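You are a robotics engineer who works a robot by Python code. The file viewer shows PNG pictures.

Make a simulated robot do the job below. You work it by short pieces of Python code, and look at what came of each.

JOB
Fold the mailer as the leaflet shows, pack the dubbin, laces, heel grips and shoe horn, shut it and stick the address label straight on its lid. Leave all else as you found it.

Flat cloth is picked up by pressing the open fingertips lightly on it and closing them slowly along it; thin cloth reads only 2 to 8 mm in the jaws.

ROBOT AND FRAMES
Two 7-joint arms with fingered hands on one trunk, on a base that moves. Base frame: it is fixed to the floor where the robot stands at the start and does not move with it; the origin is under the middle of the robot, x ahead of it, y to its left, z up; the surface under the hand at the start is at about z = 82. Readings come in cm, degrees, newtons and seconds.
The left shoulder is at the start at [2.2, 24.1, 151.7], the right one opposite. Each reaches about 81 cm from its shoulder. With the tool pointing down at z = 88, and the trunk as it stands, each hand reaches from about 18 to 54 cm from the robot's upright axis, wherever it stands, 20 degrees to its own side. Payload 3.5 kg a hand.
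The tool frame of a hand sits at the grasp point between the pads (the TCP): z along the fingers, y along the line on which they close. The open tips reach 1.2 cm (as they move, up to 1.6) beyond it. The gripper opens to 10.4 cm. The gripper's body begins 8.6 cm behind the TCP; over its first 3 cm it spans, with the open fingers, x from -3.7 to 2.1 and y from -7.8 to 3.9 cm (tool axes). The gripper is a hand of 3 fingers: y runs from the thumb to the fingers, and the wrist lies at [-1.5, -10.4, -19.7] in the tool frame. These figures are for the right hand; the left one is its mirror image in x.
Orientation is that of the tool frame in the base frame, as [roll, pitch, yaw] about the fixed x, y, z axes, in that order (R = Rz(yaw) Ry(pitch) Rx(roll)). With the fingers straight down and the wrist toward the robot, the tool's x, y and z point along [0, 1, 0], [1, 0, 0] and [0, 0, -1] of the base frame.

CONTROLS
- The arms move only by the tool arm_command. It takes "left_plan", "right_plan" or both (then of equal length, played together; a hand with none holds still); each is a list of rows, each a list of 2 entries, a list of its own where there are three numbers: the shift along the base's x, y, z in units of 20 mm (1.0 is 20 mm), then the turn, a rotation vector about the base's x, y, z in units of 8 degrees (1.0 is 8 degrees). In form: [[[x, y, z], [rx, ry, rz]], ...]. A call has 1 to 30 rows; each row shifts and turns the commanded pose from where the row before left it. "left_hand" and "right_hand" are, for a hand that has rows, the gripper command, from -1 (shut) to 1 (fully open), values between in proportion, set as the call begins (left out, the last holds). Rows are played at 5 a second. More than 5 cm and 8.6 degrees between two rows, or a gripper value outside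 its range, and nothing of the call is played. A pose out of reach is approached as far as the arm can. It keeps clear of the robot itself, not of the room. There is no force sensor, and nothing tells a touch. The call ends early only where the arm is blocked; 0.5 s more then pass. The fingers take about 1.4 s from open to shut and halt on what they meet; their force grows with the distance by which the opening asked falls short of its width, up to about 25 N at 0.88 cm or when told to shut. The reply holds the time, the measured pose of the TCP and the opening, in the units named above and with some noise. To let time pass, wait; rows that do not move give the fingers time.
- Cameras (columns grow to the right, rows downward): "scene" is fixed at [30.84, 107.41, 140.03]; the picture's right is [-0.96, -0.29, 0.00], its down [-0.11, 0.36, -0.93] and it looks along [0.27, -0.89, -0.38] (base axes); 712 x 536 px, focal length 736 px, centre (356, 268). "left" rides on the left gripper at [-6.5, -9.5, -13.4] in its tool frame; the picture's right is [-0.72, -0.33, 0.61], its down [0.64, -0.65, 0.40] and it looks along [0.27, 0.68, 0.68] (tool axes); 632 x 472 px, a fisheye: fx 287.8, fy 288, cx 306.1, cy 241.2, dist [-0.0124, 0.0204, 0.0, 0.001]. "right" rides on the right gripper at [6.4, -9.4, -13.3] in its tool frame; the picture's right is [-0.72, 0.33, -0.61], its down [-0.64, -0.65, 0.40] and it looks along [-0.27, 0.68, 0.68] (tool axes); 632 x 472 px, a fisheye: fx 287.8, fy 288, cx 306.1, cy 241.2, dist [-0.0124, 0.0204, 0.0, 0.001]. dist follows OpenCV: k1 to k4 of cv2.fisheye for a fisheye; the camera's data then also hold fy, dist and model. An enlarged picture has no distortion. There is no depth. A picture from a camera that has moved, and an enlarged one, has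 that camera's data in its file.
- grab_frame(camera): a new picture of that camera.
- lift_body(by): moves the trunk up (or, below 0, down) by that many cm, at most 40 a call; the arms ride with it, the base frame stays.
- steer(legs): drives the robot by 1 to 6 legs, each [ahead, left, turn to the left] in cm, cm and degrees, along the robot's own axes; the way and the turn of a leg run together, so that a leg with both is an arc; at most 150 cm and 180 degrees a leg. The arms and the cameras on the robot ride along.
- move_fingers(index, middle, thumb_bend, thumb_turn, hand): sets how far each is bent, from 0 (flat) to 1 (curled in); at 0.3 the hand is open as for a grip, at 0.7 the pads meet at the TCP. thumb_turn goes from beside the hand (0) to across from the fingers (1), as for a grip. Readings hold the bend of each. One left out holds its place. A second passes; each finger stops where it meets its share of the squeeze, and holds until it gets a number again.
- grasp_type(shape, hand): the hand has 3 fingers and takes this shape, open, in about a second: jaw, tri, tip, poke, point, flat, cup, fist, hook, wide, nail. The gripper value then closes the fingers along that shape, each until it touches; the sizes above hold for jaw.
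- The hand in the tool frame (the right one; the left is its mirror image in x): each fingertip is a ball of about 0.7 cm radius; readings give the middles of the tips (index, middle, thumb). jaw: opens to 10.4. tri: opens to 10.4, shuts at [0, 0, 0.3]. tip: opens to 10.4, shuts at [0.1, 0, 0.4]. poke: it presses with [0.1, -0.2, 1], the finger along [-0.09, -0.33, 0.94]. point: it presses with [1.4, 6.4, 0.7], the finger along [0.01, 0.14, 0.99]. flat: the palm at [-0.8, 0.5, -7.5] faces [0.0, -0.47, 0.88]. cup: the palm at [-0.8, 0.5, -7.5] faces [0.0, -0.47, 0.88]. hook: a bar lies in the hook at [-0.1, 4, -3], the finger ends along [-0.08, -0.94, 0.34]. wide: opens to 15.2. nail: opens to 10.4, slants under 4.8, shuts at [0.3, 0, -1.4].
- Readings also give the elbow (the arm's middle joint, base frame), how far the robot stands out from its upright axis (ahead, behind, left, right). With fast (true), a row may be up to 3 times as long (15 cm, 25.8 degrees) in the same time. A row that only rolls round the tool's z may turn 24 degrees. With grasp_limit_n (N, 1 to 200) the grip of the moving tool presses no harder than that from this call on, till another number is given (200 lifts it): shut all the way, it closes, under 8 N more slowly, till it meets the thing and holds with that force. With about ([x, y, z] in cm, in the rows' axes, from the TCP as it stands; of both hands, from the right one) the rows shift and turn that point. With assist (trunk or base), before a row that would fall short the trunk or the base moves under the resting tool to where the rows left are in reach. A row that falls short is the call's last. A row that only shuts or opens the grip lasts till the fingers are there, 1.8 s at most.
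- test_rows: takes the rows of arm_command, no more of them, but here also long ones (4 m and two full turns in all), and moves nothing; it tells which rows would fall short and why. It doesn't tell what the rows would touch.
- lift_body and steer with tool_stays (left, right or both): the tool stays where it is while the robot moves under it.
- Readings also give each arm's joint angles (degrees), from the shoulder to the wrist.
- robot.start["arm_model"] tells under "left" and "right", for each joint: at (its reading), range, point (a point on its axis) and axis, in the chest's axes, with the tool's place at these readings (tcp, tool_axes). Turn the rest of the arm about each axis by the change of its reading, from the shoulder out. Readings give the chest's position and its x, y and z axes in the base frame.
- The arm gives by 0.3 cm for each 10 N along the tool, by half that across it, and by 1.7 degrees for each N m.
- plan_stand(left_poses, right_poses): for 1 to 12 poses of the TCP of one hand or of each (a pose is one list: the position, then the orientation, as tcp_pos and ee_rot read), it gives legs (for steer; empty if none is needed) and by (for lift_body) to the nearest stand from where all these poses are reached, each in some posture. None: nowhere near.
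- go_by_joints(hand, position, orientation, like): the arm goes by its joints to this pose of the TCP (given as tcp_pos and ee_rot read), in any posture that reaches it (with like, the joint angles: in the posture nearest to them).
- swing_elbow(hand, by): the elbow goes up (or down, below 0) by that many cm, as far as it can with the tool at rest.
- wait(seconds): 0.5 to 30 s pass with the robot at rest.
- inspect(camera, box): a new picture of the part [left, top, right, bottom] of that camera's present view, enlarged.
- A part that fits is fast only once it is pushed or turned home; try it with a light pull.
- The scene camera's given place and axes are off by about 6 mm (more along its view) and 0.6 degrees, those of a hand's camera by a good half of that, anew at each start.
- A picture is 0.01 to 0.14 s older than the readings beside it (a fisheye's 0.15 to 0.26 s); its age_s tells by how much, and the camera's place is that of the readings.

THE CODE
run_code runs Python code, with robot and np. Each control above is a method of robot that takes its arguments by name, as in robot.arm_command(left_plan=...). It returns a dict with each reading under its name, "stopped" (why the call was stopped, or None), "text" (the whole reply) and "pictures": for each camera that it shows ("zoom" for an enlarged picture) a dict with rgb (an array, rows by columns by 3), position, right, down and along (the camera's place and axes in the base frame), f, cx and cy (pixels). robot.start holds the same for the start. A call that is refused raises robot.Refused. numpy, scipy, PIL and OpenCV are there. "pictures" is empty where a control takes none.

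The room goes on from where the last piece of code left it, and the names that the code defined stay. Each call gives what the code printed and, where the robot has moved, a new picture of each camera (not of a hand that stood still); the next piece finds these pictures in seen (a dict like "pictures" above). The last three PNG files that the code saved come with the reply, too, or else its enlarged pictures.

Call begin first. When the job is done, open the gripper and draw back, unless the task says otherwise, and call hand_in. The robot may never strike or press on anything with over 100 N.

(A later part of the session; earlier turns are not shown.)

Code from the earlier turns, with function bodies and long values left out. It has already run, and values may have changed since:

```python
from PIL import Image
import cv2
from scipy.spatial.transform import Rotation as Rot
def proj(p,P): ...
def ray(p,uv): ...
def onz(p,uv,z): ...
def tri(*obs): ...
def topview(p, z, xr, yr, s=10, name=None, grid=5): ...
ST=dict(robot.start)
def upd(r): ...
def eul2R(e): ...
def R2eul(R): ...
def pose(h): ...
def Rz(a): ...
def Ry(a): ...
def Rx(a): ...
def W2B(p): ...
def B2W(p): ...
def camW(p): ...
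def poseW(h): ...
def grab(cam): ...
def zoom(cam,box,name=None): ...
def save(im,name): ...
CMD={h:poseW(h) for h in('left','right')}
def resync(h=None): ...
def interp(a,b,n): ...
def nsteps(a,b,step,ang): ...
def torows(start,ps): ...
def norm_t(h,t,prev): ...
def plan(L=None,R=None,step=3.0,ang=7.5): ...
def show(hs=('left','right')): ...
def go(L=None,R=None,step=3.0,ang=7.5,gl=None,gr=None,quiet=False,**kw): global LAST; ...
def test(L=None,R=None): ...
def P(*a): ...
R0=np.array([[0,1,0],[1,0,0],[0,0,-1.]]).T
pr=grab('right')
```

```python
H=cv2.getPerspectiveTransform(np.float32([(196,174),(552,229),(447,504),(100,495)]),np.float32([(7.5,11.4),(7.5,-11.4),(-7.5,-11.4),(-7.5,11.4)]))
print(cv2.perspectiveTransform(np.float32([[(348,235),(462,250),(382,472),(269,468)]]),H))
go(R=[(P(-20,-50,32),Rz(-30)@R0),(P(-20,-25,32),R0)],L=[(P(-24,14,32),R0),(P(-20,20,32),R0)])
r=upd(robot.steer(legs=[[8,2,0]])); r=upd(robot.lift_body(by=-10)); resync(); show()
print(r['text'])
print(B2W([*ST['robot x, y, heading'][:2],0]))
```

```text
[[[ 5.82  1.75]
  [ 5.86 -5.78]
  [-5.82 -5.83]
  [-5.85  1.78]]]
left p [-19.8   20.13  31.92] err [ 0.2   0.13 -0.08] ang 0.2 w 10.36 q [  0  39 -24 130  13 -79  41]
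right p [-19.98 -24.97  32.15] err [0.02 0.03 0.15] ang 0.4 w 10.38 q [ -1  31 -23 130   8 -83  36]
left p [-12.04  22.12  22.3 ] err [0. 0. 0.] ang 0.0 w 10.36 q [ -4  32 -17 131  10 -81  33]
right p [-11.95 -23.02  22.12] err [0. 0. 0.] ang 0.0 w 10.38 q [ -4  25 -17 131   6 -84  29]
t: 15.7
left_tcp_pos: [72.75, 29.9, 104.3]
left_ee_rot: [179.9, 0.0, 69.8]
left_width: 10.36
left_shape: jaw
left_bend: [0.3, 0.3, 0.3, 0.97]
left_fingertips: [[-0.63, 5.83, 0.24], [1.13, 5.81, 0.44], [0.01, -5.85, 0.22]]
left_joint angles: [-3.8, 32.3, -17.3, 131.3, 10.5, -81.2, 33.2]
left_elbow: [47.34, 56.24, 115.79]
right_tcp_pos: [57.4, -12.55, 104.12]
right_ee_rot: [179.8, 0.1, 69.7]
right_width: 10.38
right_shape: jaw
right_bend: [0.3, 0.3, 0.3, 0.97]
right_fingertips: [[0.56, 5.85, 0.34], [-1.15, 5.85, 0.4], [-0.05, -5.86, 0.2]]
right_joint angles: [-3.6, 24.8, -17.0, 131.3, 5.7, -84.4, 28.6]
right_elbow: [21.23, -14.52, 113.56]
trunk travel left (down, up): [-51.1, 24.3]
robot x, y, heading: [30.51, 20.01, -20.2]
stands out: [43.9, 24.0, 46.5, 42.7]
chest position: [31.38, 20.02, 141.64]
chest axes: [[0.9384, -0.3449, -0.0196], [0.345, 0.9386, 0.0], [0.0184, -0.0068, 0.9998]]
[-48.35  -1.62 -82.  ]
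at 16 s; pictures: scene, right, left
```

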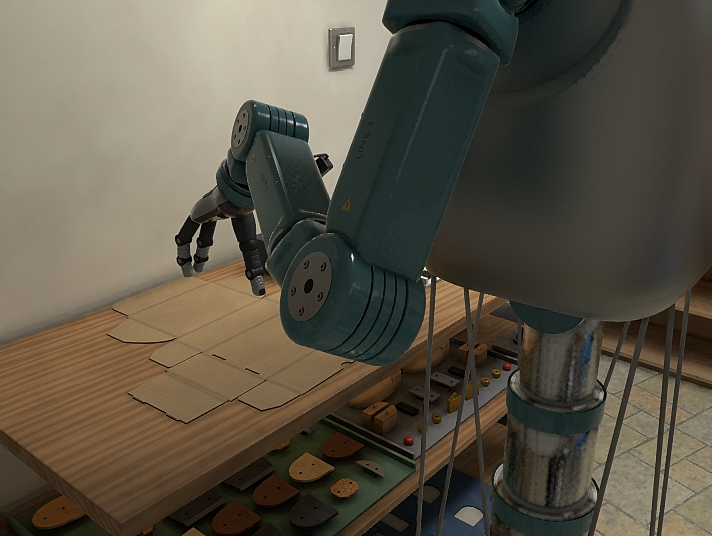

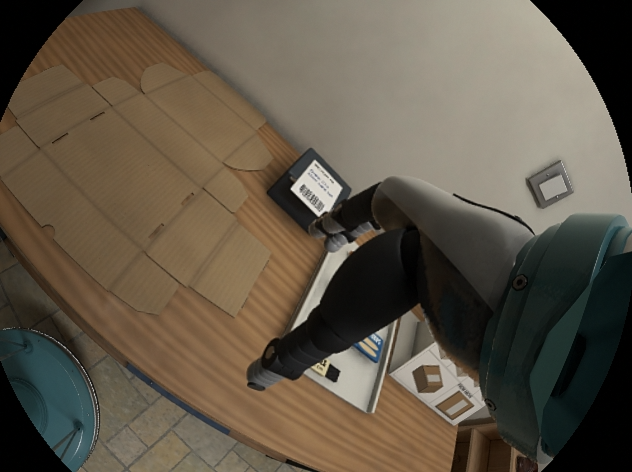

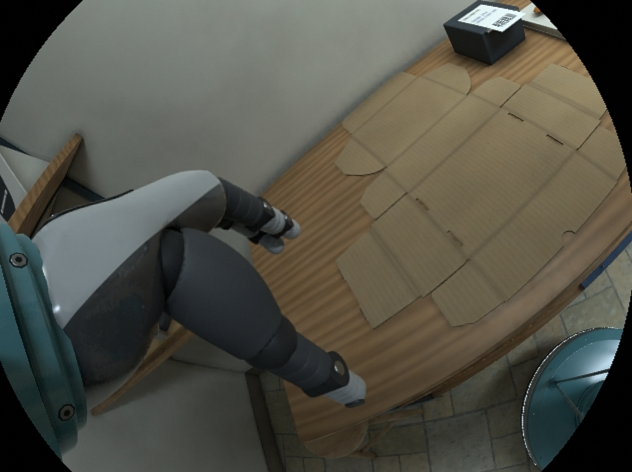

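```python
CAL={'left':[],'right':[],'scene':[robot.start['pictures']['scene']]}
CAL['scene']=[camW(CAL['scene'][0])]
def mir(t):
    M=np.diag([1,-1,1.]); return (M@t[0], M@t[1]@np.diag([-1,1,1.]))
def snap():
    upd(robot.wait(seconds=0.5))
    for h in('left','right'):
        p=grab(h); p['tool']=poseW(h); CAL[h].append(p)
snap()
for t in [(P(-10,20,10),R0),(P(0,20,14),Rz(25)@R0),(P(-3,17,12),Rz(-30)@R0),(P(4,18,14),Ry(15)@Rz(10)@R0),(P(-8,17,16),Rx(20)@Rz(0)@R0)]:
    tr=mir(t); tr=(tr[0]+P(0,0,1),tr[1])
    s=test(L=t,R=tr)
    if not s.startswith('every'): print(s); continue
    go(L=t,R=tr); snap()
ims=[topview(p,0.3,(-20,38),(-30,30),5,grid=0) for p in CAL['left']]; ims2=[topview(p,0.3,(-20,38),(-30,30),5,grid=0) for p in CAL['right']]
save(np.vstack([np.hstack(ims),np.hstack(ims2)]),'a.png')
```

```text
left p [-9.81 19.98  9.63] err [ 0.19 -0.02 -0.37] ang 0.2 w 10.36 q [ -4  24 -24 106   0 -59  33]
right p [ -9.98 -19.92  11.  ] err [ 0.02  0.08 -0.  ] ang 0.5 w 10.38 q [ -4  18 -24 109  -4 -64  30]
left p [ 0.11 19.93 13.59] err [ 0.11 -0.07 -0.41] ang 0.2 w 10.36 q [ 15  12 -24  92 -12 -76  51]
right p [ -0.21 -19.93  15.21] err [-0.21  0.07  0.21] ang 0.3 w 10.38 q [ 18  11 -29  93 -12 -80  55]
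left p [-2.77 16.97 11.7 ] err [ 0.23 -0.03 -0.3 ] ang 0.1 w 10.36 q [ 18  31 -37  92  33 -51   3]
right p [ -2.94 -17.01  13.09] err [ 0.06 -0.01  0.09] ang 0.4 w 10.38 q [ 21  30 -41  95  30 -54   9]
left p [ 4.15 18.08 13.64] err [ 0.15  0.08 -0.36] ang 0.5 w 10.36 q [ 35  13 -32  69  13 -77  35]
right p [  3.88 -18.06  15.06] err [-0.12 -0.06  0.06] ang 0.3 w 10.38 q [ 36  11 -35  71  12 -80  38]
left p [-7.9  16.91 15.62] err [ 0.1  -0.09 -0.38] ang 0.3 w 10.36 q [ 16  24 -48 109 -13 -88  43]
right p [ -8.07 -17.04  16.94] err [-0.07 -0.04 -0.06] ang 0.3 w 10.38 q [ 19  21 -53 109 -13 -93  44]
at 27 s; pictures: scene, right, left, a.png
```

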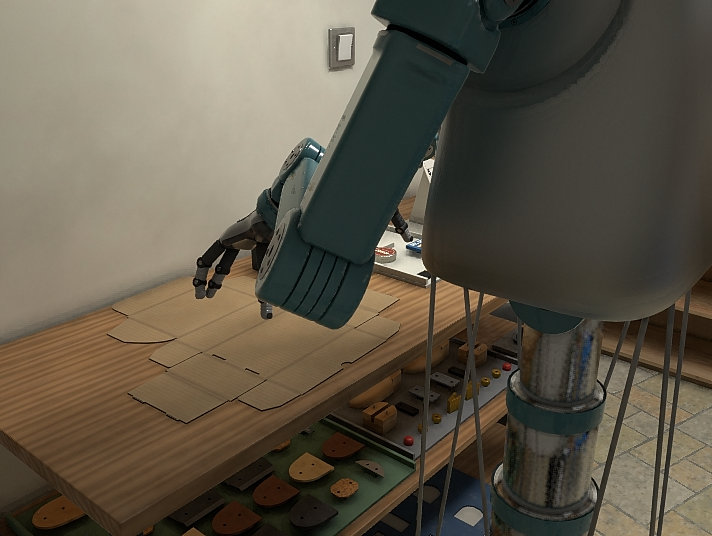

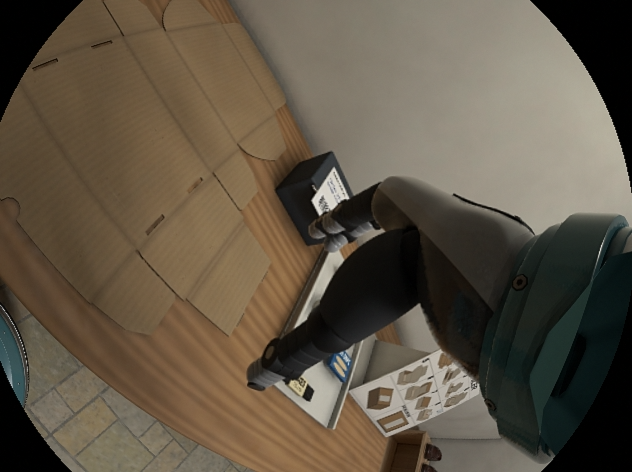

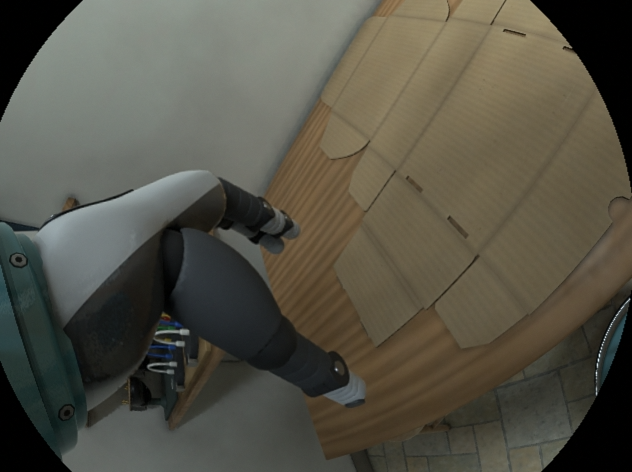

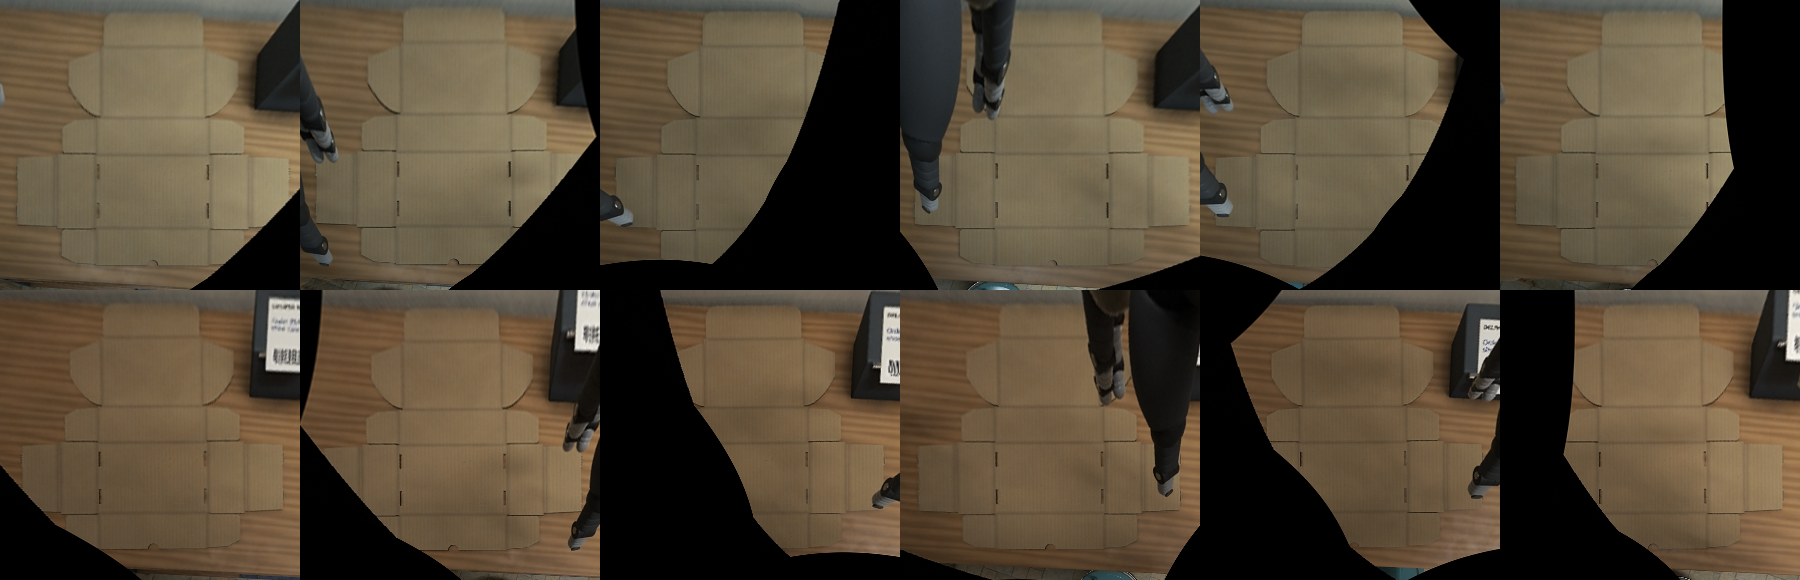

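```python
from scipy.optimize import least_squares
XR=(-20,38);YR=(-30,30);SC=10
def hp(p,z=0.3):
    im=topview(p,z,XR,YR,SC,grid=0).astype(np.float32)
    g=np.log(im.mean(2)+8); c=np.log(im[...,0]+8)-np.log(im[...,1]+8)
    f=cv2.GaussianBlur(g,(0,0),1.5)-cv2.GaussianBlur(g,(0,0),7); f=np.clip(f,-0.08,0.08)
    c=cv2.GaussianBlur(c,(0,0),1.5)-cv2.GaussianBlur(c,(0,0),12)
    bad=cv2.dilate(((im[...,0]<im[...,2]*1.15)|(im.mean(2)<25)).astype(np.uint8),np.ones((3,3)))
    bad=cv2.morphologyEx(bad,cv2.MORPH_OPEN,np.ones((9,9)))
    return np.dstack([f,c]).astype(np.float32),bad
feats=[(u,s*v) for s in(1,-1) for u,v in [(-7,11),(7.5,11),(15,11),(29,10.5),(-7,18.5),(7.5,18.5),(-7,26.5),(7.3,26.5),(4.3,10.8),(-3.3,10.8),(-13.5,17),(13.5,17),(26,16.5),(-14,11)]]+[(-13.7,0)]
views=[(h,i) for h in CAL for i in range(len(CAL[h]))]
def corr(p,x):
    Rc=np.array([p['right'],p['down'],p['along']]).T
    q=dict(p); q['position']=p['position']+Rc@x[:3]; Rn=Rc@Rot.from_rotvec(x[3:]).as_matrix()
    q['right'],q['down'],q['along']=Rn.T; return q
CX={h:np.zeros(6) for h in CAL}; zt=0.3
for it in range(3):
    HP={v:hp(corr(CAL[v[0]][v[1]],CX[v[0]]),zt) for v in views}
    obs=[]
    for j,(u,v) in enumerate(feats):
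        ref=('left',0) if v>=0 else('right',0)
        r0=int((XR[1]-u)*SC);c0=int((YR[1]-v)*SC);w=18;s=[20,8,5][it]
        T=HP[ref][0][r0-w:r0+w+1,c0-w:c0+w+1]
        for vw in views:
            I,bad=HP[vw]
            if c0-w-s<0 or c0+w+s+1>I.shape[1]: continue
            if bad[r0-w-5:r0+w+6,c0-w-5:c0+w+6].any(): continue
            m=cv2.matchTemplate(I[r0-w-s:r0+w+s+1,c0-w-s:c0+w+s+1],T,cv2.TM_CCOEFF_NORMED)
            a,b=np.unravel_index(m.argmax(),m.shape)
            if m.max()<0.55 or a in(0,2*s) or b in(0,2*s): continue
            da=0.5*(m[a-1,b]-m[a+1,b])/(m[a-1,b]-2*m[a,b]+m[a+1,b]); db=0.5*(m[a,b-1]-m[a,b+1])/(m[a,b-1]-2*m[a,b]+m[a,b+1])
            X=P(XR[1]-(r0+a+da-s)/SC,YR[1]-(c0+b+db-s)/SC,zt)
            obs.append((j,vw,proj(corr(CAL[vw[0]][vw[1]],CX[vw[0]]),X)))
    def res(x):
        cx={'left':x[:6],'right':x[6:12],'scene':x[12:18]}; z=x[18]; F=x[19:].reshape(-1,2)
        cams={v:corr(CAL[v[0]][v[1]],cx[v[0]]) for v in views}
        o=[proj(cams[vw],P(*F[j],z))-uv for j,vw,uv in obs]
        pri=[cx[h][:3]/s*0.7 for h,s in(('left',.3),('right',.3),('scene',.7))]+[cx[h][3:]/np.radians(s)*0.7 for h,s in(('left',.35),('right',.35),('scene',.6))]
        return np.concatenate(o+pri+[0.01*(F-np.array(feats)).ravel()])
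    x0=np.concatenate([CX['left'],CX['right'],CX['scene'],[zt],np.array(feats,float).ravel()])
    so=least_squares(res,x0,loss='soft_l1',f_scale=1.0,x_scale='jac',max_nfev=30)
    x=so.x; CX={'left':x[:6],'right':x[6:12],'scene':x[12:18]}; zt=x[18]
    rr=res(x)[:2*len(obs)]
    print(len(obs),'med',np.median(abs(rr)),'rms',rr.std(),'z',zt,{h:(CX[h][:3],np.degrees(CX[h][3:])) for h in CX})
ims=[topview(corr(CAL[h][i],CX[h]),zt,XR,YR,15,grid=5) for h,i in(('left',0),('right',0),('scene',0))]
for n,im in zip('abc',ims): save(im,n+'.png')
```

```text
228 med 0.3364384604714985 rms 0.9775293800285677 z 0.4219747683083511 {'left': (array([0.54, 0.1 , 0.66]), array([ 0.03, -0.53, -0.19])), 'right': (array([ 0.11,  0.13, -1.24]), array([-0.37, -0.14,  0.14])), 'scene': (array([-0.15, -0.24, -1.35]), array([ 0.22, -0.13, -0.09]))}
257 med 0.31930179496140454 rms 0.5973417246691011 z 0.41543248919507686 {'left': (array([0.55, 0.1 , 0.65]), array([ 0.04, -0.54, -0.2 ])), 'right': (array([ 0.17,  0.08, -1.26]), array([-0.46, -0.16,  0.08])), 'scene': (array([-0.19, -0.24, -1.37]), array([ 0.23, -0.12, -0.12]))}
252 med 0.31348004930480045 rms 0.5787311346793752 z 0.4061878722003156 {'left': (array([0.57, 0.1 , 0.67]), array([ 0.05, -0.56, -0.2 ])), 'right': (array([ 0.19,  0.05, -1.23]), array([-0.5 , -0.22,  0.08])), 'scene': (array([-0.16, -0.23, -1.33]), array([ 0.22, -0.13, -0.12]))}
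at 27 s; pictures: a.png, b.png, c.png
```

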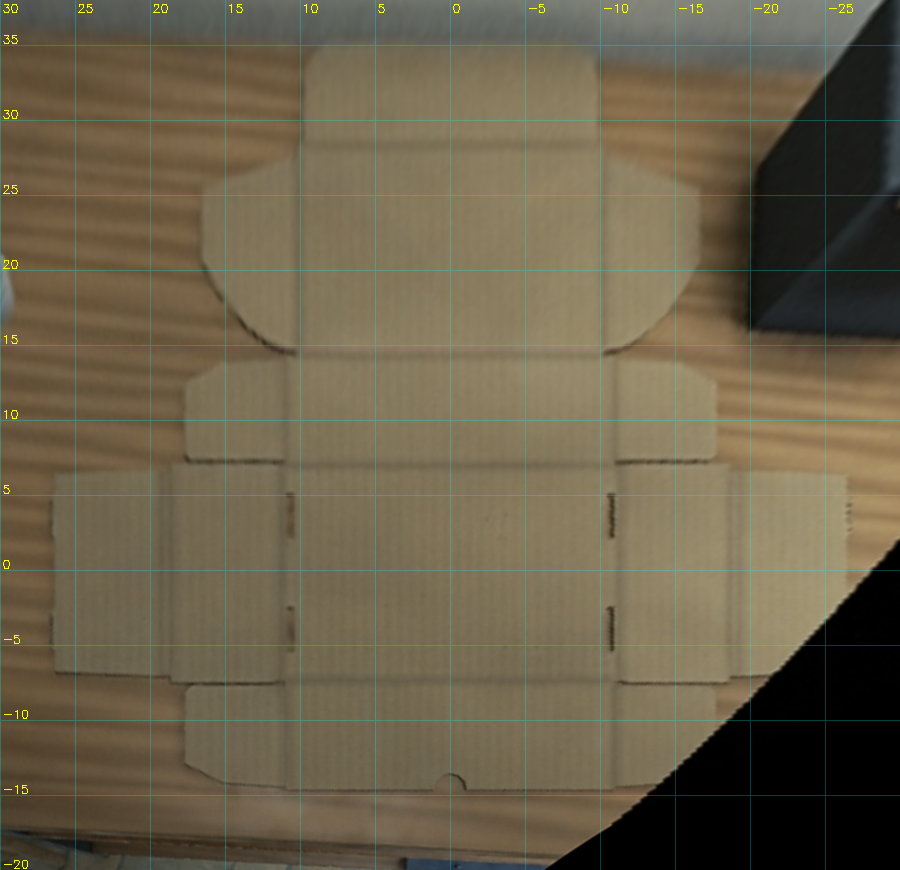

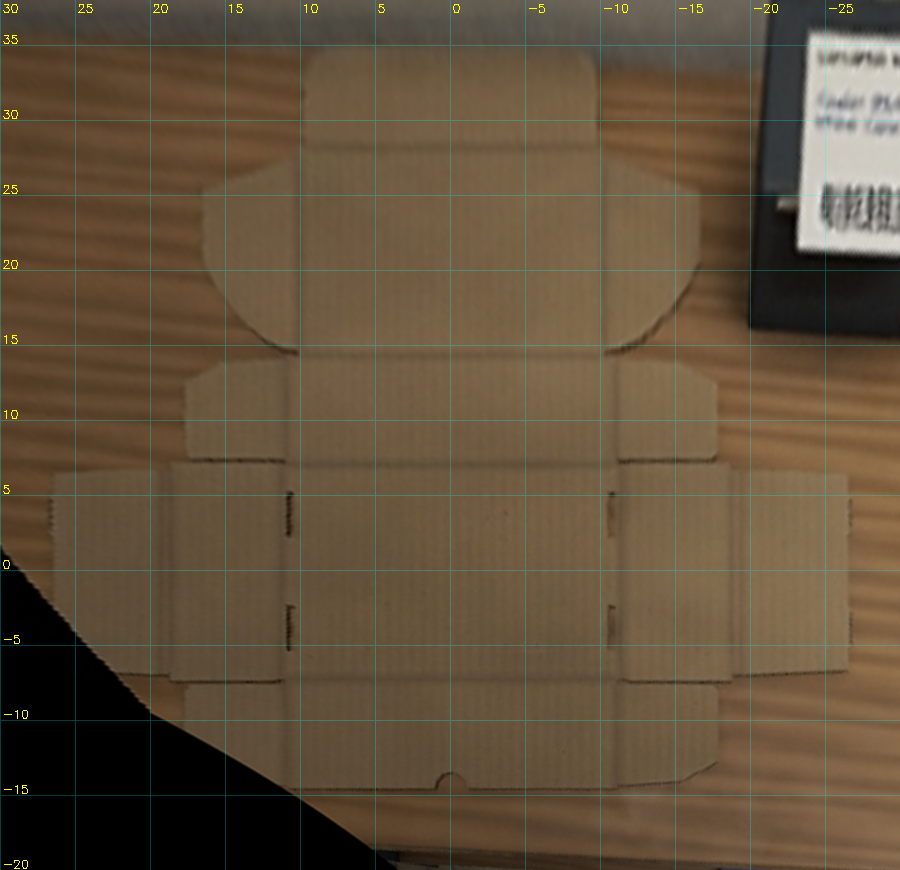

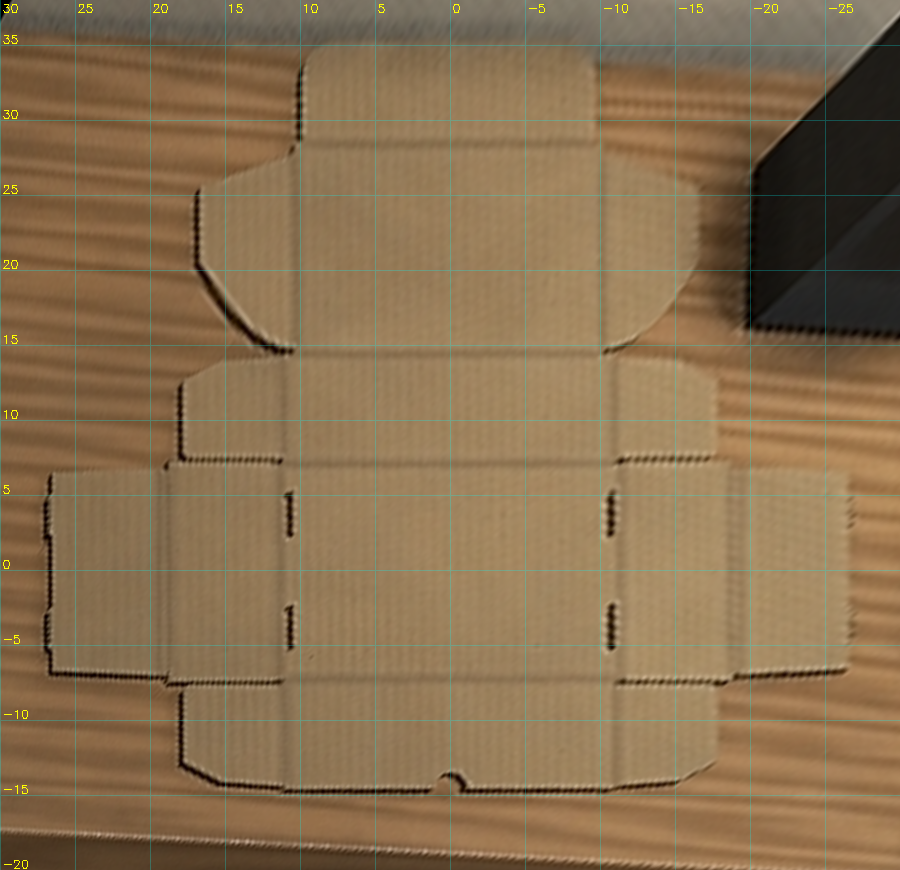

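```python
_camW=camW
def grab(cam):
    r=robot.grab_frame(camera=cam); return corr(_camW(r['pictures'][cam]),CX[cam])
def zoom(cam,box,name=None):
    r=robot.inspect(camera=cam,box=[int(b) for b in box]); p=r['pictures']['zoom']
    if name: Image.fromarray(p['rgb']).save(name)
    return p
def tipsW(h):
    p,R=poseW(h); return np.array(ST[h+'_fingertips'])@R.T+p
def mark(p,pts,im=None,col=(0,255,0),r=3):
    im=p['rgb'].copy() if im is None else im
    for uv in proj(p,np.atleast_2d(pts)): 
        if np.all(np.abs(uv)<5000): cv2.circle(im,(int(round(uv[0])),int(round(uv[1]))),r,col,1)
    return im
go(L=(P(-14,22,14),Rz(-30)@Ry(-25)@R0),R=(P(0,0,12),Rz(45)@R0))
r=upd(robot.grasp_type(shape='nail',hand='right')); print(ST['right_fingertips'],ST['right_bend'],ST['right_width'])
pl=grab('left'); pr=grab('right')
z1=zoom('right',[220,170,420,400],'a.png'); print({k:v for k,v in z1.items() if k!='rgb'}); print({k:v for k,v in robot.grab_frame(camera='right')['pictures']['right'].items() if k!='rgb'})
save(mark(pl,tipsW('right')),'b.png'); save(mark(pr,tipsW('right')),'c.png')
```

```text
left p [-13.87  22.1   13.55] err [ 0.13  0.1  -0.45] ang 0.4 w 10.36 q [-16  53 -30 110 -24  -8  61]
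right p [-0.05  0.06 11.93] err [-0.05  0.06 -0.07] ang 0.4 w 10.38 q [ 38   9 -58  69  33 -48   3]
[[0.08, 5.76, 0.25], [-0.95, -0.39, -4.7], [-0.05, -5.86, 0.2]] [0.31, 0.92, 0.3, 0.97] 10.29
{'position': array([ 65.18,   6.76, 107.21]), 'right': array([ 0.6 , -0.51,  0.62]), 'down': array([-0.32, -0.86, -0.4 ]), 'along': array([ 0.73,  0.04, -0.68]), 'f': 684.3, 'cx': 273.3, 'cy': 182.6, 'age_s': 0.216}
{'position': array([ 65.18,   6.76, 107.21]), 'right': array([ 0.6 , -0.51,  0.62]), 'down': array([-0.32, -0.86, -0.4 ]), 'along': array([ 0.73,  0.04, -0.68]), 'f': 287.8, 'cx': 306.1, 'cy': 241.2, 'fy': 288.0, 'dist': array([-0.01,  0.02,  0.  ,  0.  ]), 'model': 'fisheye', 'age_s': 0.216}
at 30 s; pictures: scene, right, left, a.png, b.png, c.png
```

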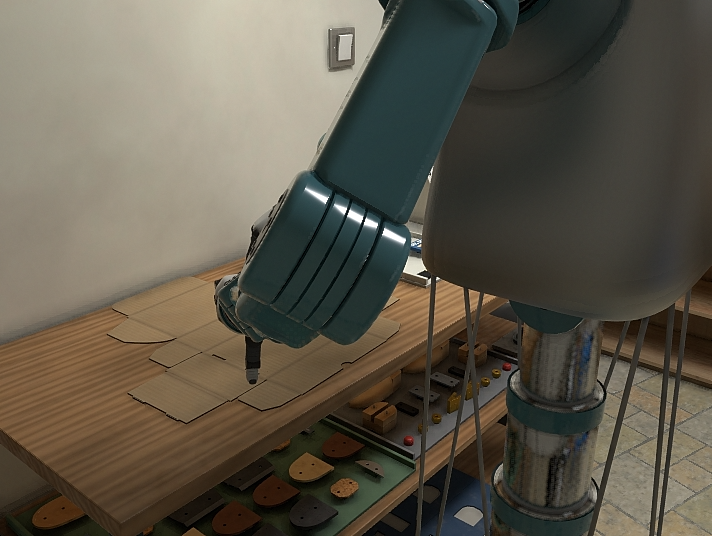

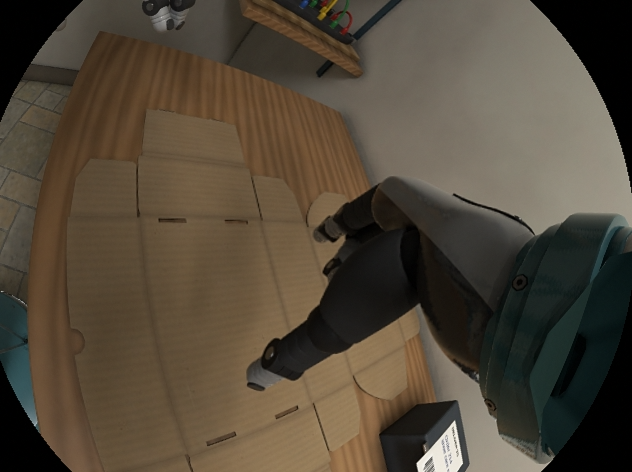

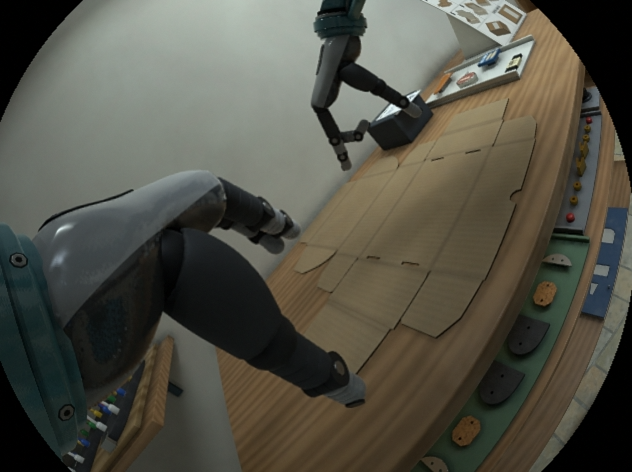

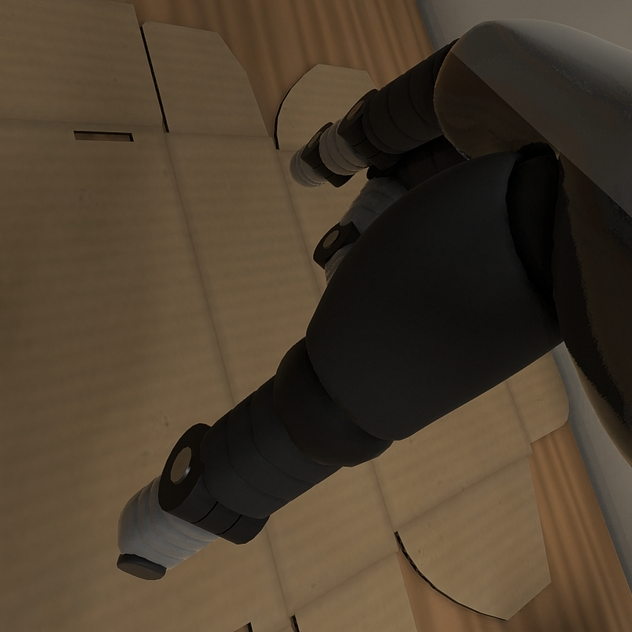

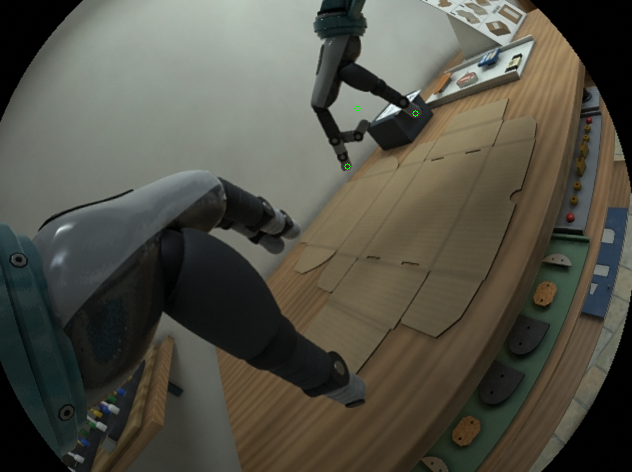

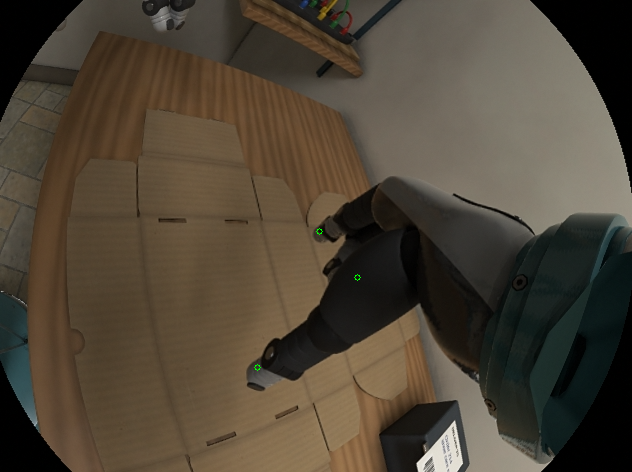

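```python
def zoom(cam,box,name=None,base=None):
    b=_camW(robot.grab_frame(camera=cam)['pictures'][cam]) if base is None else base
    r=robot.inspect(camera=cam,box=[int(x) for x in box]); p=_camW(r['pictures']['zoom'])
    if name: Image.fromarray(p['rgb']).save(name)
    c=corr(b,CX[cam]); Rb=np.array([b['right'],b['down'],b['along']]).T; Rc=np.array([c['right'],c['down'],c['along']]).T
    D=Rc@np.linalg.inv(Rb); p['raw']=dict(p); p['base']=b
    p['position']=c['position']
    for k in('right','down','along'): p[k]=D@p[k]
    return p
def look(cam,X,rad,name=None):
    b=_camW(robot.grab_frame(camera=cam)['pictures'][cam]); c=corr(b,CX[cam])
    uv=proj(c,np.asarray(X,float)); d=np.linalg.norm(np.asarray(X)-c['position']); h=max(rad/d*c['f'],20)
    Hh,Ww=c['rgb'].shape[:2]; a=Ww/Hh if cam=='scene' else 1
    box=[max(0,uv[0]-h*a),max(0,uv[1]-h),min(Ww,uv[0]+h*a),min(Hh,uv[1]+h)]
    if box[2]-box[0]<16 or box[3]-box[1]<16: print('not in view',cam,uv); return c
    return zoom(cam,box,name,b)
def ball(p,pts,im=None,rad=0.7,col=(0,255,0)):
    im=p['rgb'].copy() if im is None else im
    for X in np.atleast_2d(pts):
        uv=proj(p,X); r=rad*p['f']/((X-p['position'])@p['along'])
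        if np.all(np.abs(uv)<5000) and r>0: cv2.circle(im,(int(round(uv[0])),int(round(uv[1]))),int(round(r)),col,1)
    return im
def grip(h,w=None,g=None,**kw):
    if g is None: g=w/10.4*2-1
    r=upd(robot.arm_command(**{h+'_plan':[[[0,0,0],[0,0,0]]],h+'_hand':float(g)},**kw)); 
    print(h,'w',ST[h+'_width'],'tips',ST[h+'_fingertips'],'bend',ST[h+'_bend'])
grip('right',3.0); upd(robot.wait(seconds=0.5))
z1=look('left',poseW('right')[0]+P(0,0,4),9); save(ball(z1,tipsW('right')),'a.png')
z2=look('left',poseW('right')[0]+P(0,0,1),4); save(ball(z2,tipsW('right')),'b.png')
z3=look('right',poseW('right')[0]+P(0,0,1),4); save(ball(z3,tipsW('right')),'c.png')
T3=tipsW('right')
```

```text
right w 3.1 tips [[0.15, 2.18, -1.35], [-0.86, -0.38, -4.73], [0.11, -2.39, -1.49]] bend [0.71, 0.93, 0.5, 1.0]
at 32 s; pictures: scene, right, a.png, b.png, c.png
```

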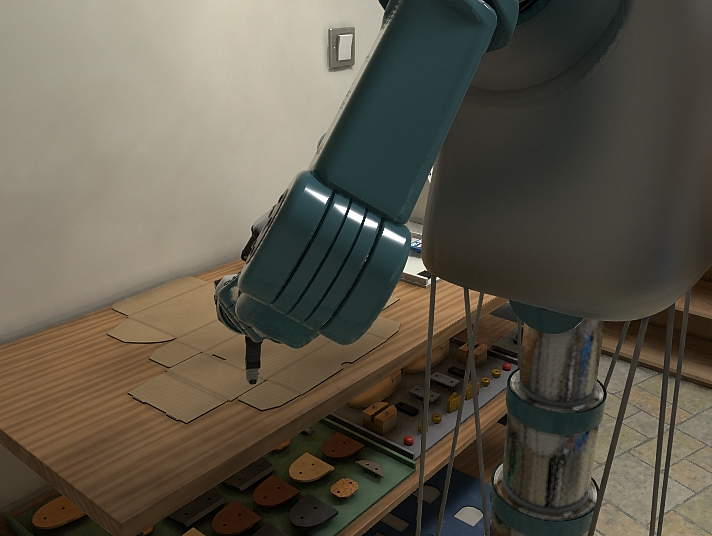

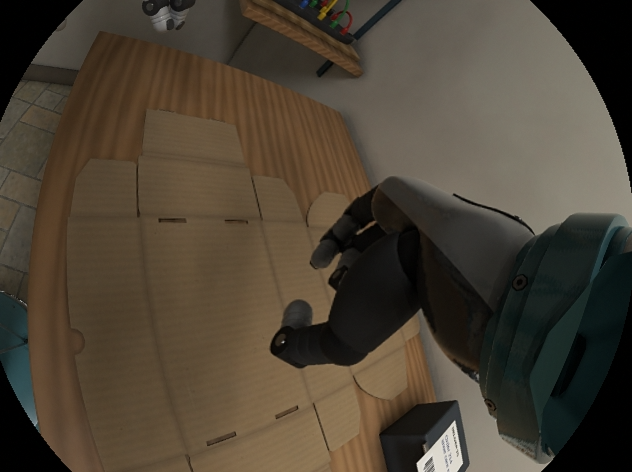

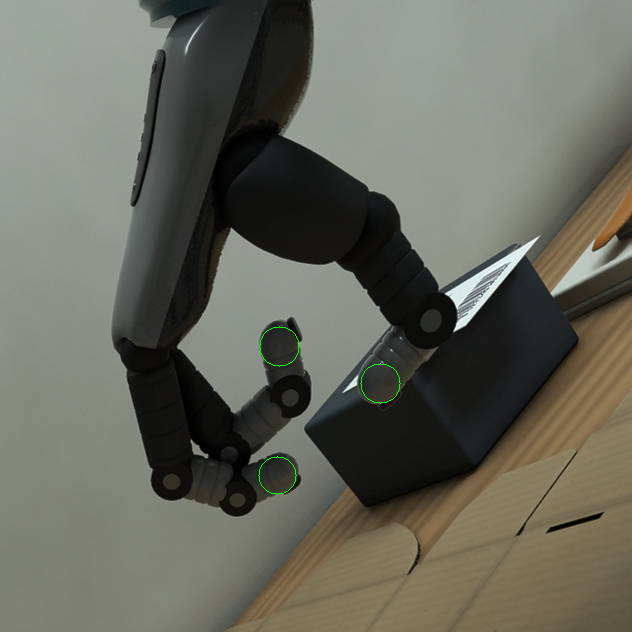

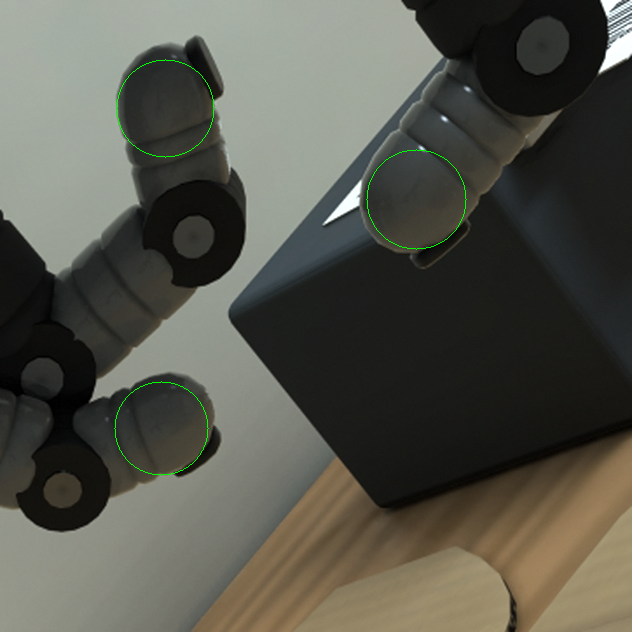

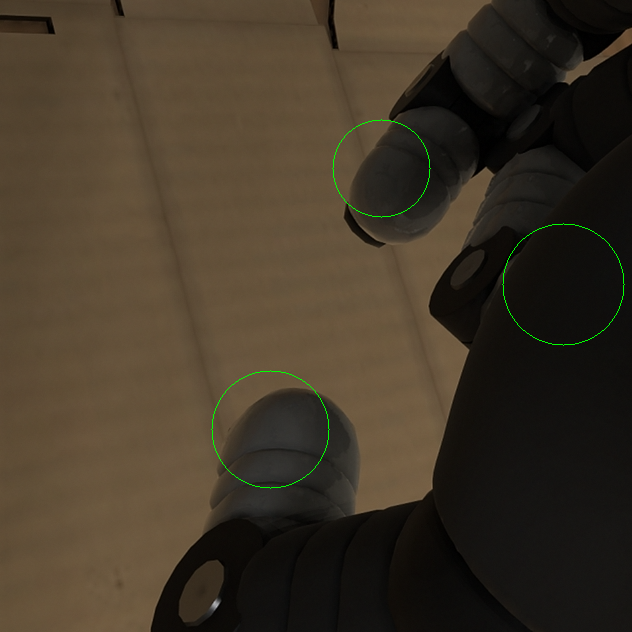

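```python
TIPOBS=[('left',z2,T3[0],(163,424)),('left',z2,T3[2],(413,202)),('left',z2,T3[1],(166,100)),('right',z3,T3[0],(399,191)),('right',z3,T3[2],(294,450))]
t=mir((P(-14,22,14),Rz(-30)@Ry(-25)@R0)); t2=mir((P(0,0,12),Rz(45)@R0))
go(R=[(P(-8,-15,14),Rz(35)@R0),t]); go(L=t2)
upd(robot.grasp_type(shape='nail',hand='left')); grip('left',3.0); upd(robot.wait(seconds=0.5))
z4=look('right',poseW('left')[0]+P(0,0,1),4); save(ball(z4,tipsW('left')),'a.png')
z5=look('left',poseW('left')[0]+P(0,0,1),4); save(ball(z5,tipsW('left')),'b.png')
z6=look('scene',poseW('left')[0]+P(0,0,1),6); save(ball(z6,tipsW('left')),'c.png')
T4=tipsW('left')
for z in(z4,z5,z6): print(proj(z,T4))
```

```text
right p [-14.06 -21.98  13.95] err [-0.06  0.02 -0.05] ang 0.4 w 3.02 q [-18  46 -27 113   1 -12  31]
left p [ 0.21 -0.17 11.63] err [ 0.21 -0.17 -0.37] ang 0.2 w 10.36 q [ 55  18 -89  71  45 -35  23]
left w 3.06 tips [[-0.19, 2.06, -1.45], [0.91, -0.31, -4.77], [-0.08, -2.32, -1.46]] bend [0.71, 0.93, 0.5, 1.0]
[[467.76 419.51]
 [469.5  120.22]
 [229.75 213.5 ]]
[[266.54 167.85]
 [ 65.02 276.48]
 [365.94 422.2 ]]
[[363.86 219.37]
 [311.68 123.69]
 [375.57 289.23]]
at 39 s; pictures: scene, right, left, a.png, b.png, c.png
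```

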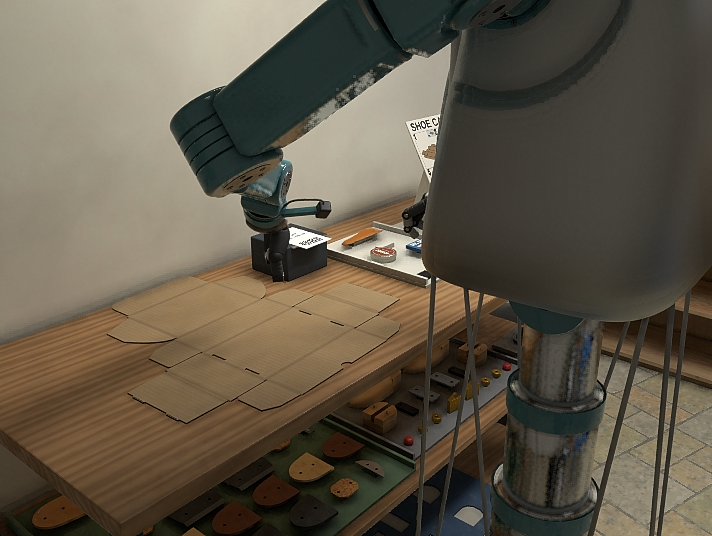

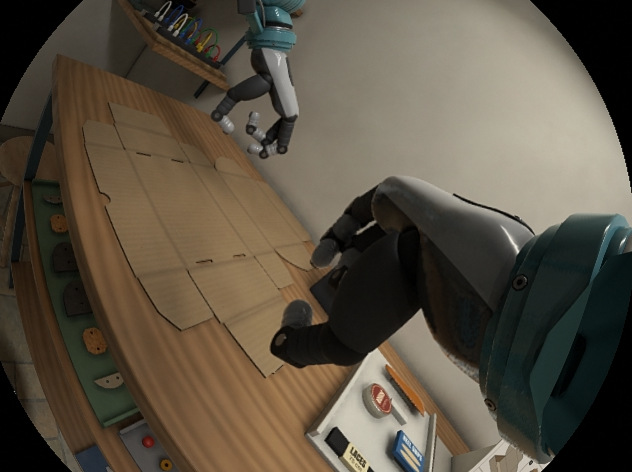

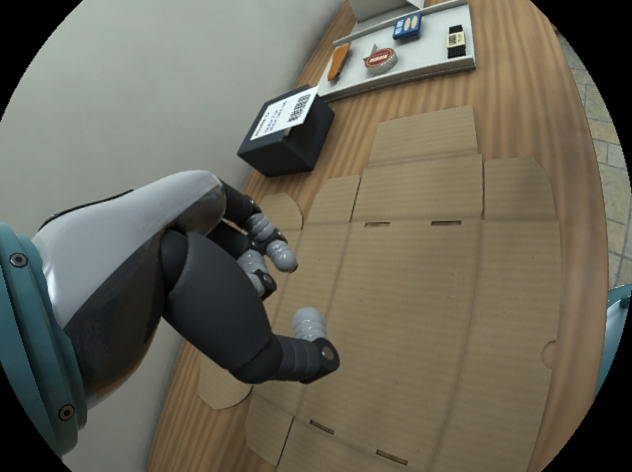

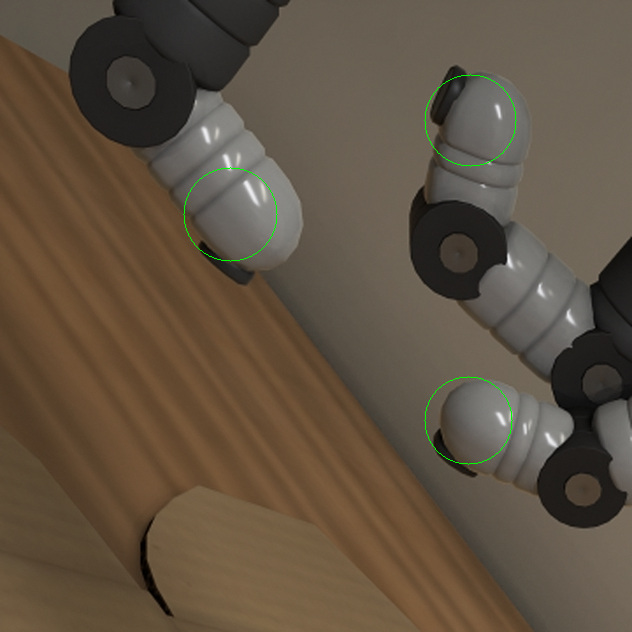

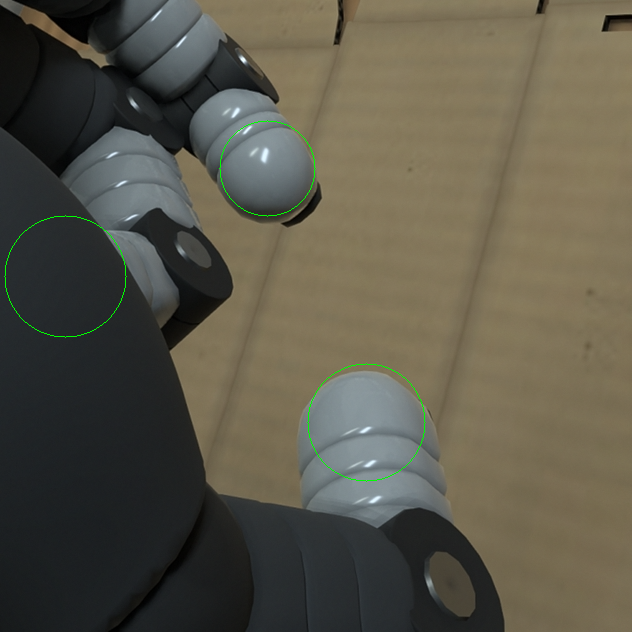

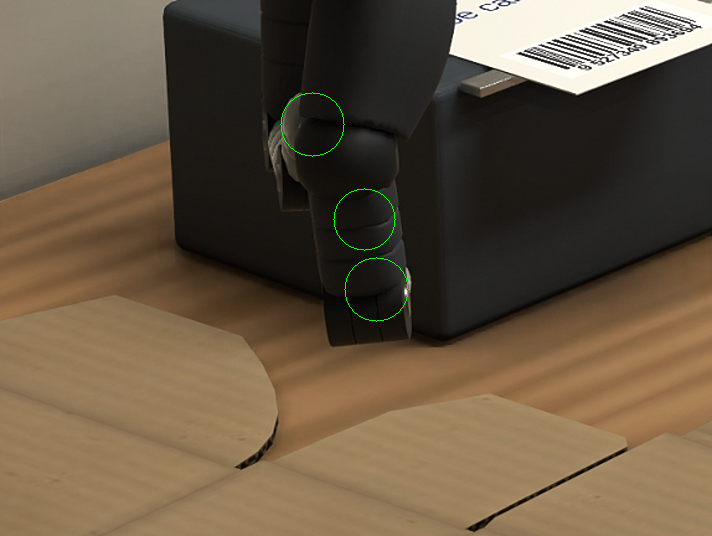

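```python
TIPOBS+=[('right',z4,T4[0],(482,424)),('right',z4,T4[1],(483,119)),('right',z4,T4[2],(247,216)),('left',z5,T4[0],(266,172)),('left',z5,T4[2],(366,432))]
TO=[(h,z['base'],X,proj(z['base'],z['raw']['position']+10*ray(z['raw'],uv))) for h,z,X,uv in TIPOBS]
def fit(usef):
    def cf(p,x,s):
        q=corr(p,x); q['f']=p['f']*(1+s)
        if 'fy' in p: q['fy']=p['fy']*(1+s)
        return q
    def res(x):
        cx={'left':x[:6],'right':x[6:12],'scene':x[12:18]}; z=x[18]; fs=dict(zip(('left','right','scene'),x[19:22]*usef)); F=x[22:].reshape(-1,2)
        cams={v:cf(CAL[v[0]][v[1]],cx[v[0]],fs[v[0]]) for v in views}
        o=[proj(cams[vw],P(*F[j],z))-uv for j,vw,uv in obs]
        o+=[1.5*(proj(cf(b,cx[h],fs[h]),X)-uv) for h,b,X,uv in TO]
        pri=[cx[h][:3]/s*0.7 for h,s in(('left',.3),('right',.3),('scene',.7))]+[cx[h][3:]/np.radians(s)*0.7 for h,s in(('left',.35),('right',.35),('scene',.6))]
        return np.concatenate(o+pri+[x[19:22]*50,0.01*(F-np.array(feats)).ravel()])
    x0=np.concatenate([CX['left'],CX['right'],CX['scene'],[zt,0,0,0],np.array(feats,float).ravel()])
    so=least_squares(res,x0,loss='soft_l1',f_scale=1.5,x_scale='jac',max_nfev=40); x=so.x
    rr=res(x); n=2*len(obs)
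    print('cost',so.cost,'rms',rr[:n].std(),'tips',rr[n:n+20]/1.5,'z',x[18],'f',x[19:22]*100)
    for i in range(3): print(x[6*i:6*i+3],np.degrees(x[6*i+3:6*i+6]))
    return x
xa=fit(0); xb=fit(1)
```

```text
cost 107.15927264547406 rms 0.6322801294758339 tips [-0.27 -0.06  0.36 -0.88 -0.17  0.12 -1.03 -2.59 -1.74 -1.3  -0.62 -0.04 -0.44  0.46 -0.89  0.13 -0.24 -0.42 -0.24 -1.04] z 0.3541421368273089 f [-0. -0.  0.]
[0.59 0.03 0.77] [-0.08 -0.56 -0.14]
[-0.06 -0.15 -1.16] [-0.63 -0.06 -0.02]
[-0.24 -0.1  -0.93] [ 0.24 -0.14 -0.11]
cost 93.17947498852202 rms 0.587185768280939 tips [-0.2   0.09  0.41 -0.69 -0.08  0.31 -0.35 -2.4  -0.91  0.2  -1.13 -0.37 -0.9   0.25 -1.29 -0.15 -0.07 -0.52 -0.11 -1.28] z 0.3785514918607539 f [-0.08 -1.98 -0.67]
[0.58 0.04 0.75] [-0.07 -0.57 -0.16]
[-0.21 -0.22 -0.54] [-0.9   0.31 -0.01]
[-0.36 -0.06 -0.31] [ 0.27 -0.08 -0.13]
at 39 s; pictures: none, as the robot has not moved
```

```python
CX={'left':xb[:6],'right':xb[6:12],'scene':xb[12:18]}; FS={'left':xb[19],'right':xb[20],'scene':xb[21]}
def fix(p,cam):
    q=corr(p,CX[cam]); q['f']=p['f']*(1+FS[cam])
    if 'fy' in p: q['fy']=p['fy']*(1+FS[cam])
    return q
def grab(cam): return fix(_camW(robot.grab_frame(camera=cam)['pictures'][cam]),cam)
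def zoom(cam,box,name=None,base=None):
    p=_camW(robot.inspect(camera=cam,box=[int(x) for x in box])['pictures']['zoom'])
    if name: save(p['rgb'],name)
    if base is not None and np.dot(base['along'],p['along'])<0.999: print('zoom axes differ')
    return fix(p,cam)
def look(cam,X,rad,name=None):
    b=_camW(robot.grab_frame(camera=cam)['pictures'][cam]); c=fix(b,cam)
    uv=proj(c,np.asarray(X,float)); d=np.linalg.norm(np.asarray(X)-c['position']); h=max(rad/d*c['f'],20)
    Hh,Ww=c['rgb'].shape[:2]; a=Ww/Hh if cam=='scene' else 1
    box=[max(0,uv[0]-h*a),max(0,uv[1]-h),min(Ww,uv[0]+h*a),min(Hh,uv[1]+h)]
    if box[2]-box[0]<16 or box[3]-box[1]<16:
        print('not in view',cam,uv)
        if name: save(c['rgb'],name)
        return c
    return zoom(cam,box,name,b)
def settle(*hs):
    tg={h:CMD[h] for h in hs}
    for h in hs: resync(h)
    go(L=tg.get('left'),R=tg.get('right'))
def tip(h,i): return np.array(ST[h+'_fingertips'][i],float)
def at(h,i,X,R): return (np.asarray(X,float)-R@tip(h,i),R)
def fingers(h,**kw):
    upd(robot.move_fingers(hand=h,**kw)); print(h,ST[h+'_fingertips'],ST[h+'_bend'])
def shape(h,s):
    upd(robot.grasp_type(shape=s,hand=h)); print(h,ST[h+'_fingertips'],ST[h+'_bend'])
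shape('left','jaw'); grip('left',5)
fingers('right',index=0.93)
RL=Rz(-75)@R0
print(test(L=(P(4,0,4),RL)))
go(L=(P(4,1,4),RL)); settle('left')
tR=at('right',2,P(-16.2,-3,3),R0); print(test(R=tR))
go(R=[(P(-15,-10,9),R0),tR]); settle('right')
print(tipsW('left'),tipsW('right'))
```

```text
left [[-0.52, 5.59, 0.29], [1.15, 5.44, 0.44], [-0.14, -5.79, 0.16]] [0.32, 0.33, 0.33, 0.98]
left w 4.96 tips [[-0.61, 3.16, 0.43], [1.13, 3.21, 0.43], [-0.08, -3.19, 0.26]] bend [0.51, 0.51, 0.52, 1.0]
right [[0.54, -0.68, -3.69], [-0.94, -0.42, -4.68], [0.2, -2.33, -1.53]] [0.88, 0.93, 0.5, 1.0]
left hand would fall short: row 1 (row 1: the arm is stretched; short by 2.7 cm and 9.0 degrees; the last pose is in reach with the trunk moved by -15.0 cm; with assist the robot looks for a place from which the rows are in reach)
left fingertips at the last pose, as now bent (base frame): [[79.6, 0.4, 85.2], [81.3, 0.3, 85.2], [80.7, 6.8, 85.3]]
PROBLEM t: 44.5
left_tcp_pos: [79.45, 4.66, 88.02]
left_ee_rot: [179.9, 0.1, 4.1]
left_width: 5.0
left_shape: jaw
left_bend: [0.51, 0.51, 0.51, 1.0]
left_fingertips: [[-0.61, 3.16, 0.43], [1.13, 3.21, 0.43], [0.0, -3.25, 0.26]]
left_joint angles: [52.1, -0.4, -78.7, 24.0, 102.2, -35.1, -66.0]
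left_elbow: [62.8, 30.76, 122.94]
left hand out of reach, approached as far as the arm can: row 3 (row 3: the arm is stretched; short by 0.4 cm and 1.0 degrees)
right_tcp_pos: [55.7, -10.88, 95.96]
right_ee_rot: [155.4, 0.0, 99.7]
right_width: 1.64
right_shape: fingers
right_bend: [0.93, 0.93, 0.5, 1.0]
right_fingertips: [[0.4, -1.51, -4.45], [-0.94, -0.42, -4.68], [0.2, -2.33, -1.53]]
right_joint angles: [-18.
left p [2.89 0.69 6.02] err [-1.11 -0.31  2.02] ang 9.1 w 5.0 q [ 52   0 -79  24 102 -35 -66]
left p [2.89 0.69 6.02] err [0. 0. 0.] ang 0.0 w 5.0 q [ 52   0 -79  24 102 -35 -66]
left p [2.95 0.75 6.01] err [ 0.06  0.06 -0.01] ang 0.2 w 5.0 q [ 52   0 -79  24 102 -35 -66]
every row is in reach
right fingertips at the last pose, as now bent (base frame): [[61.1, 7.6, 88.0], [61.6, 6.0, 88.2], [60.2, 7.7, 85.0]]
right p [-13.95  -3.01   1.53] err [-0.08  0.19  0.06] ang 0.4 w 1.64 q [  2   1 -46  79 -30 -56  58]
right p [-13.87  -3.43   1.5 ] err [-0.   -0.23  0.03] ang 0.5 w 1.64 q [  2   1 -46  79 -31 -55  59]
[[ 3.7  -2.34  5.57]
 [ 5.31 -1.68  5.58]
 [ 1.65  3.76  5.76]] [[-15.4   -3.01   5.94]
 [-14.32  -4.36   6.18]
 [-16.21  -3.21   3.02]]
at 48 s; pictures: scene, right, left
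```

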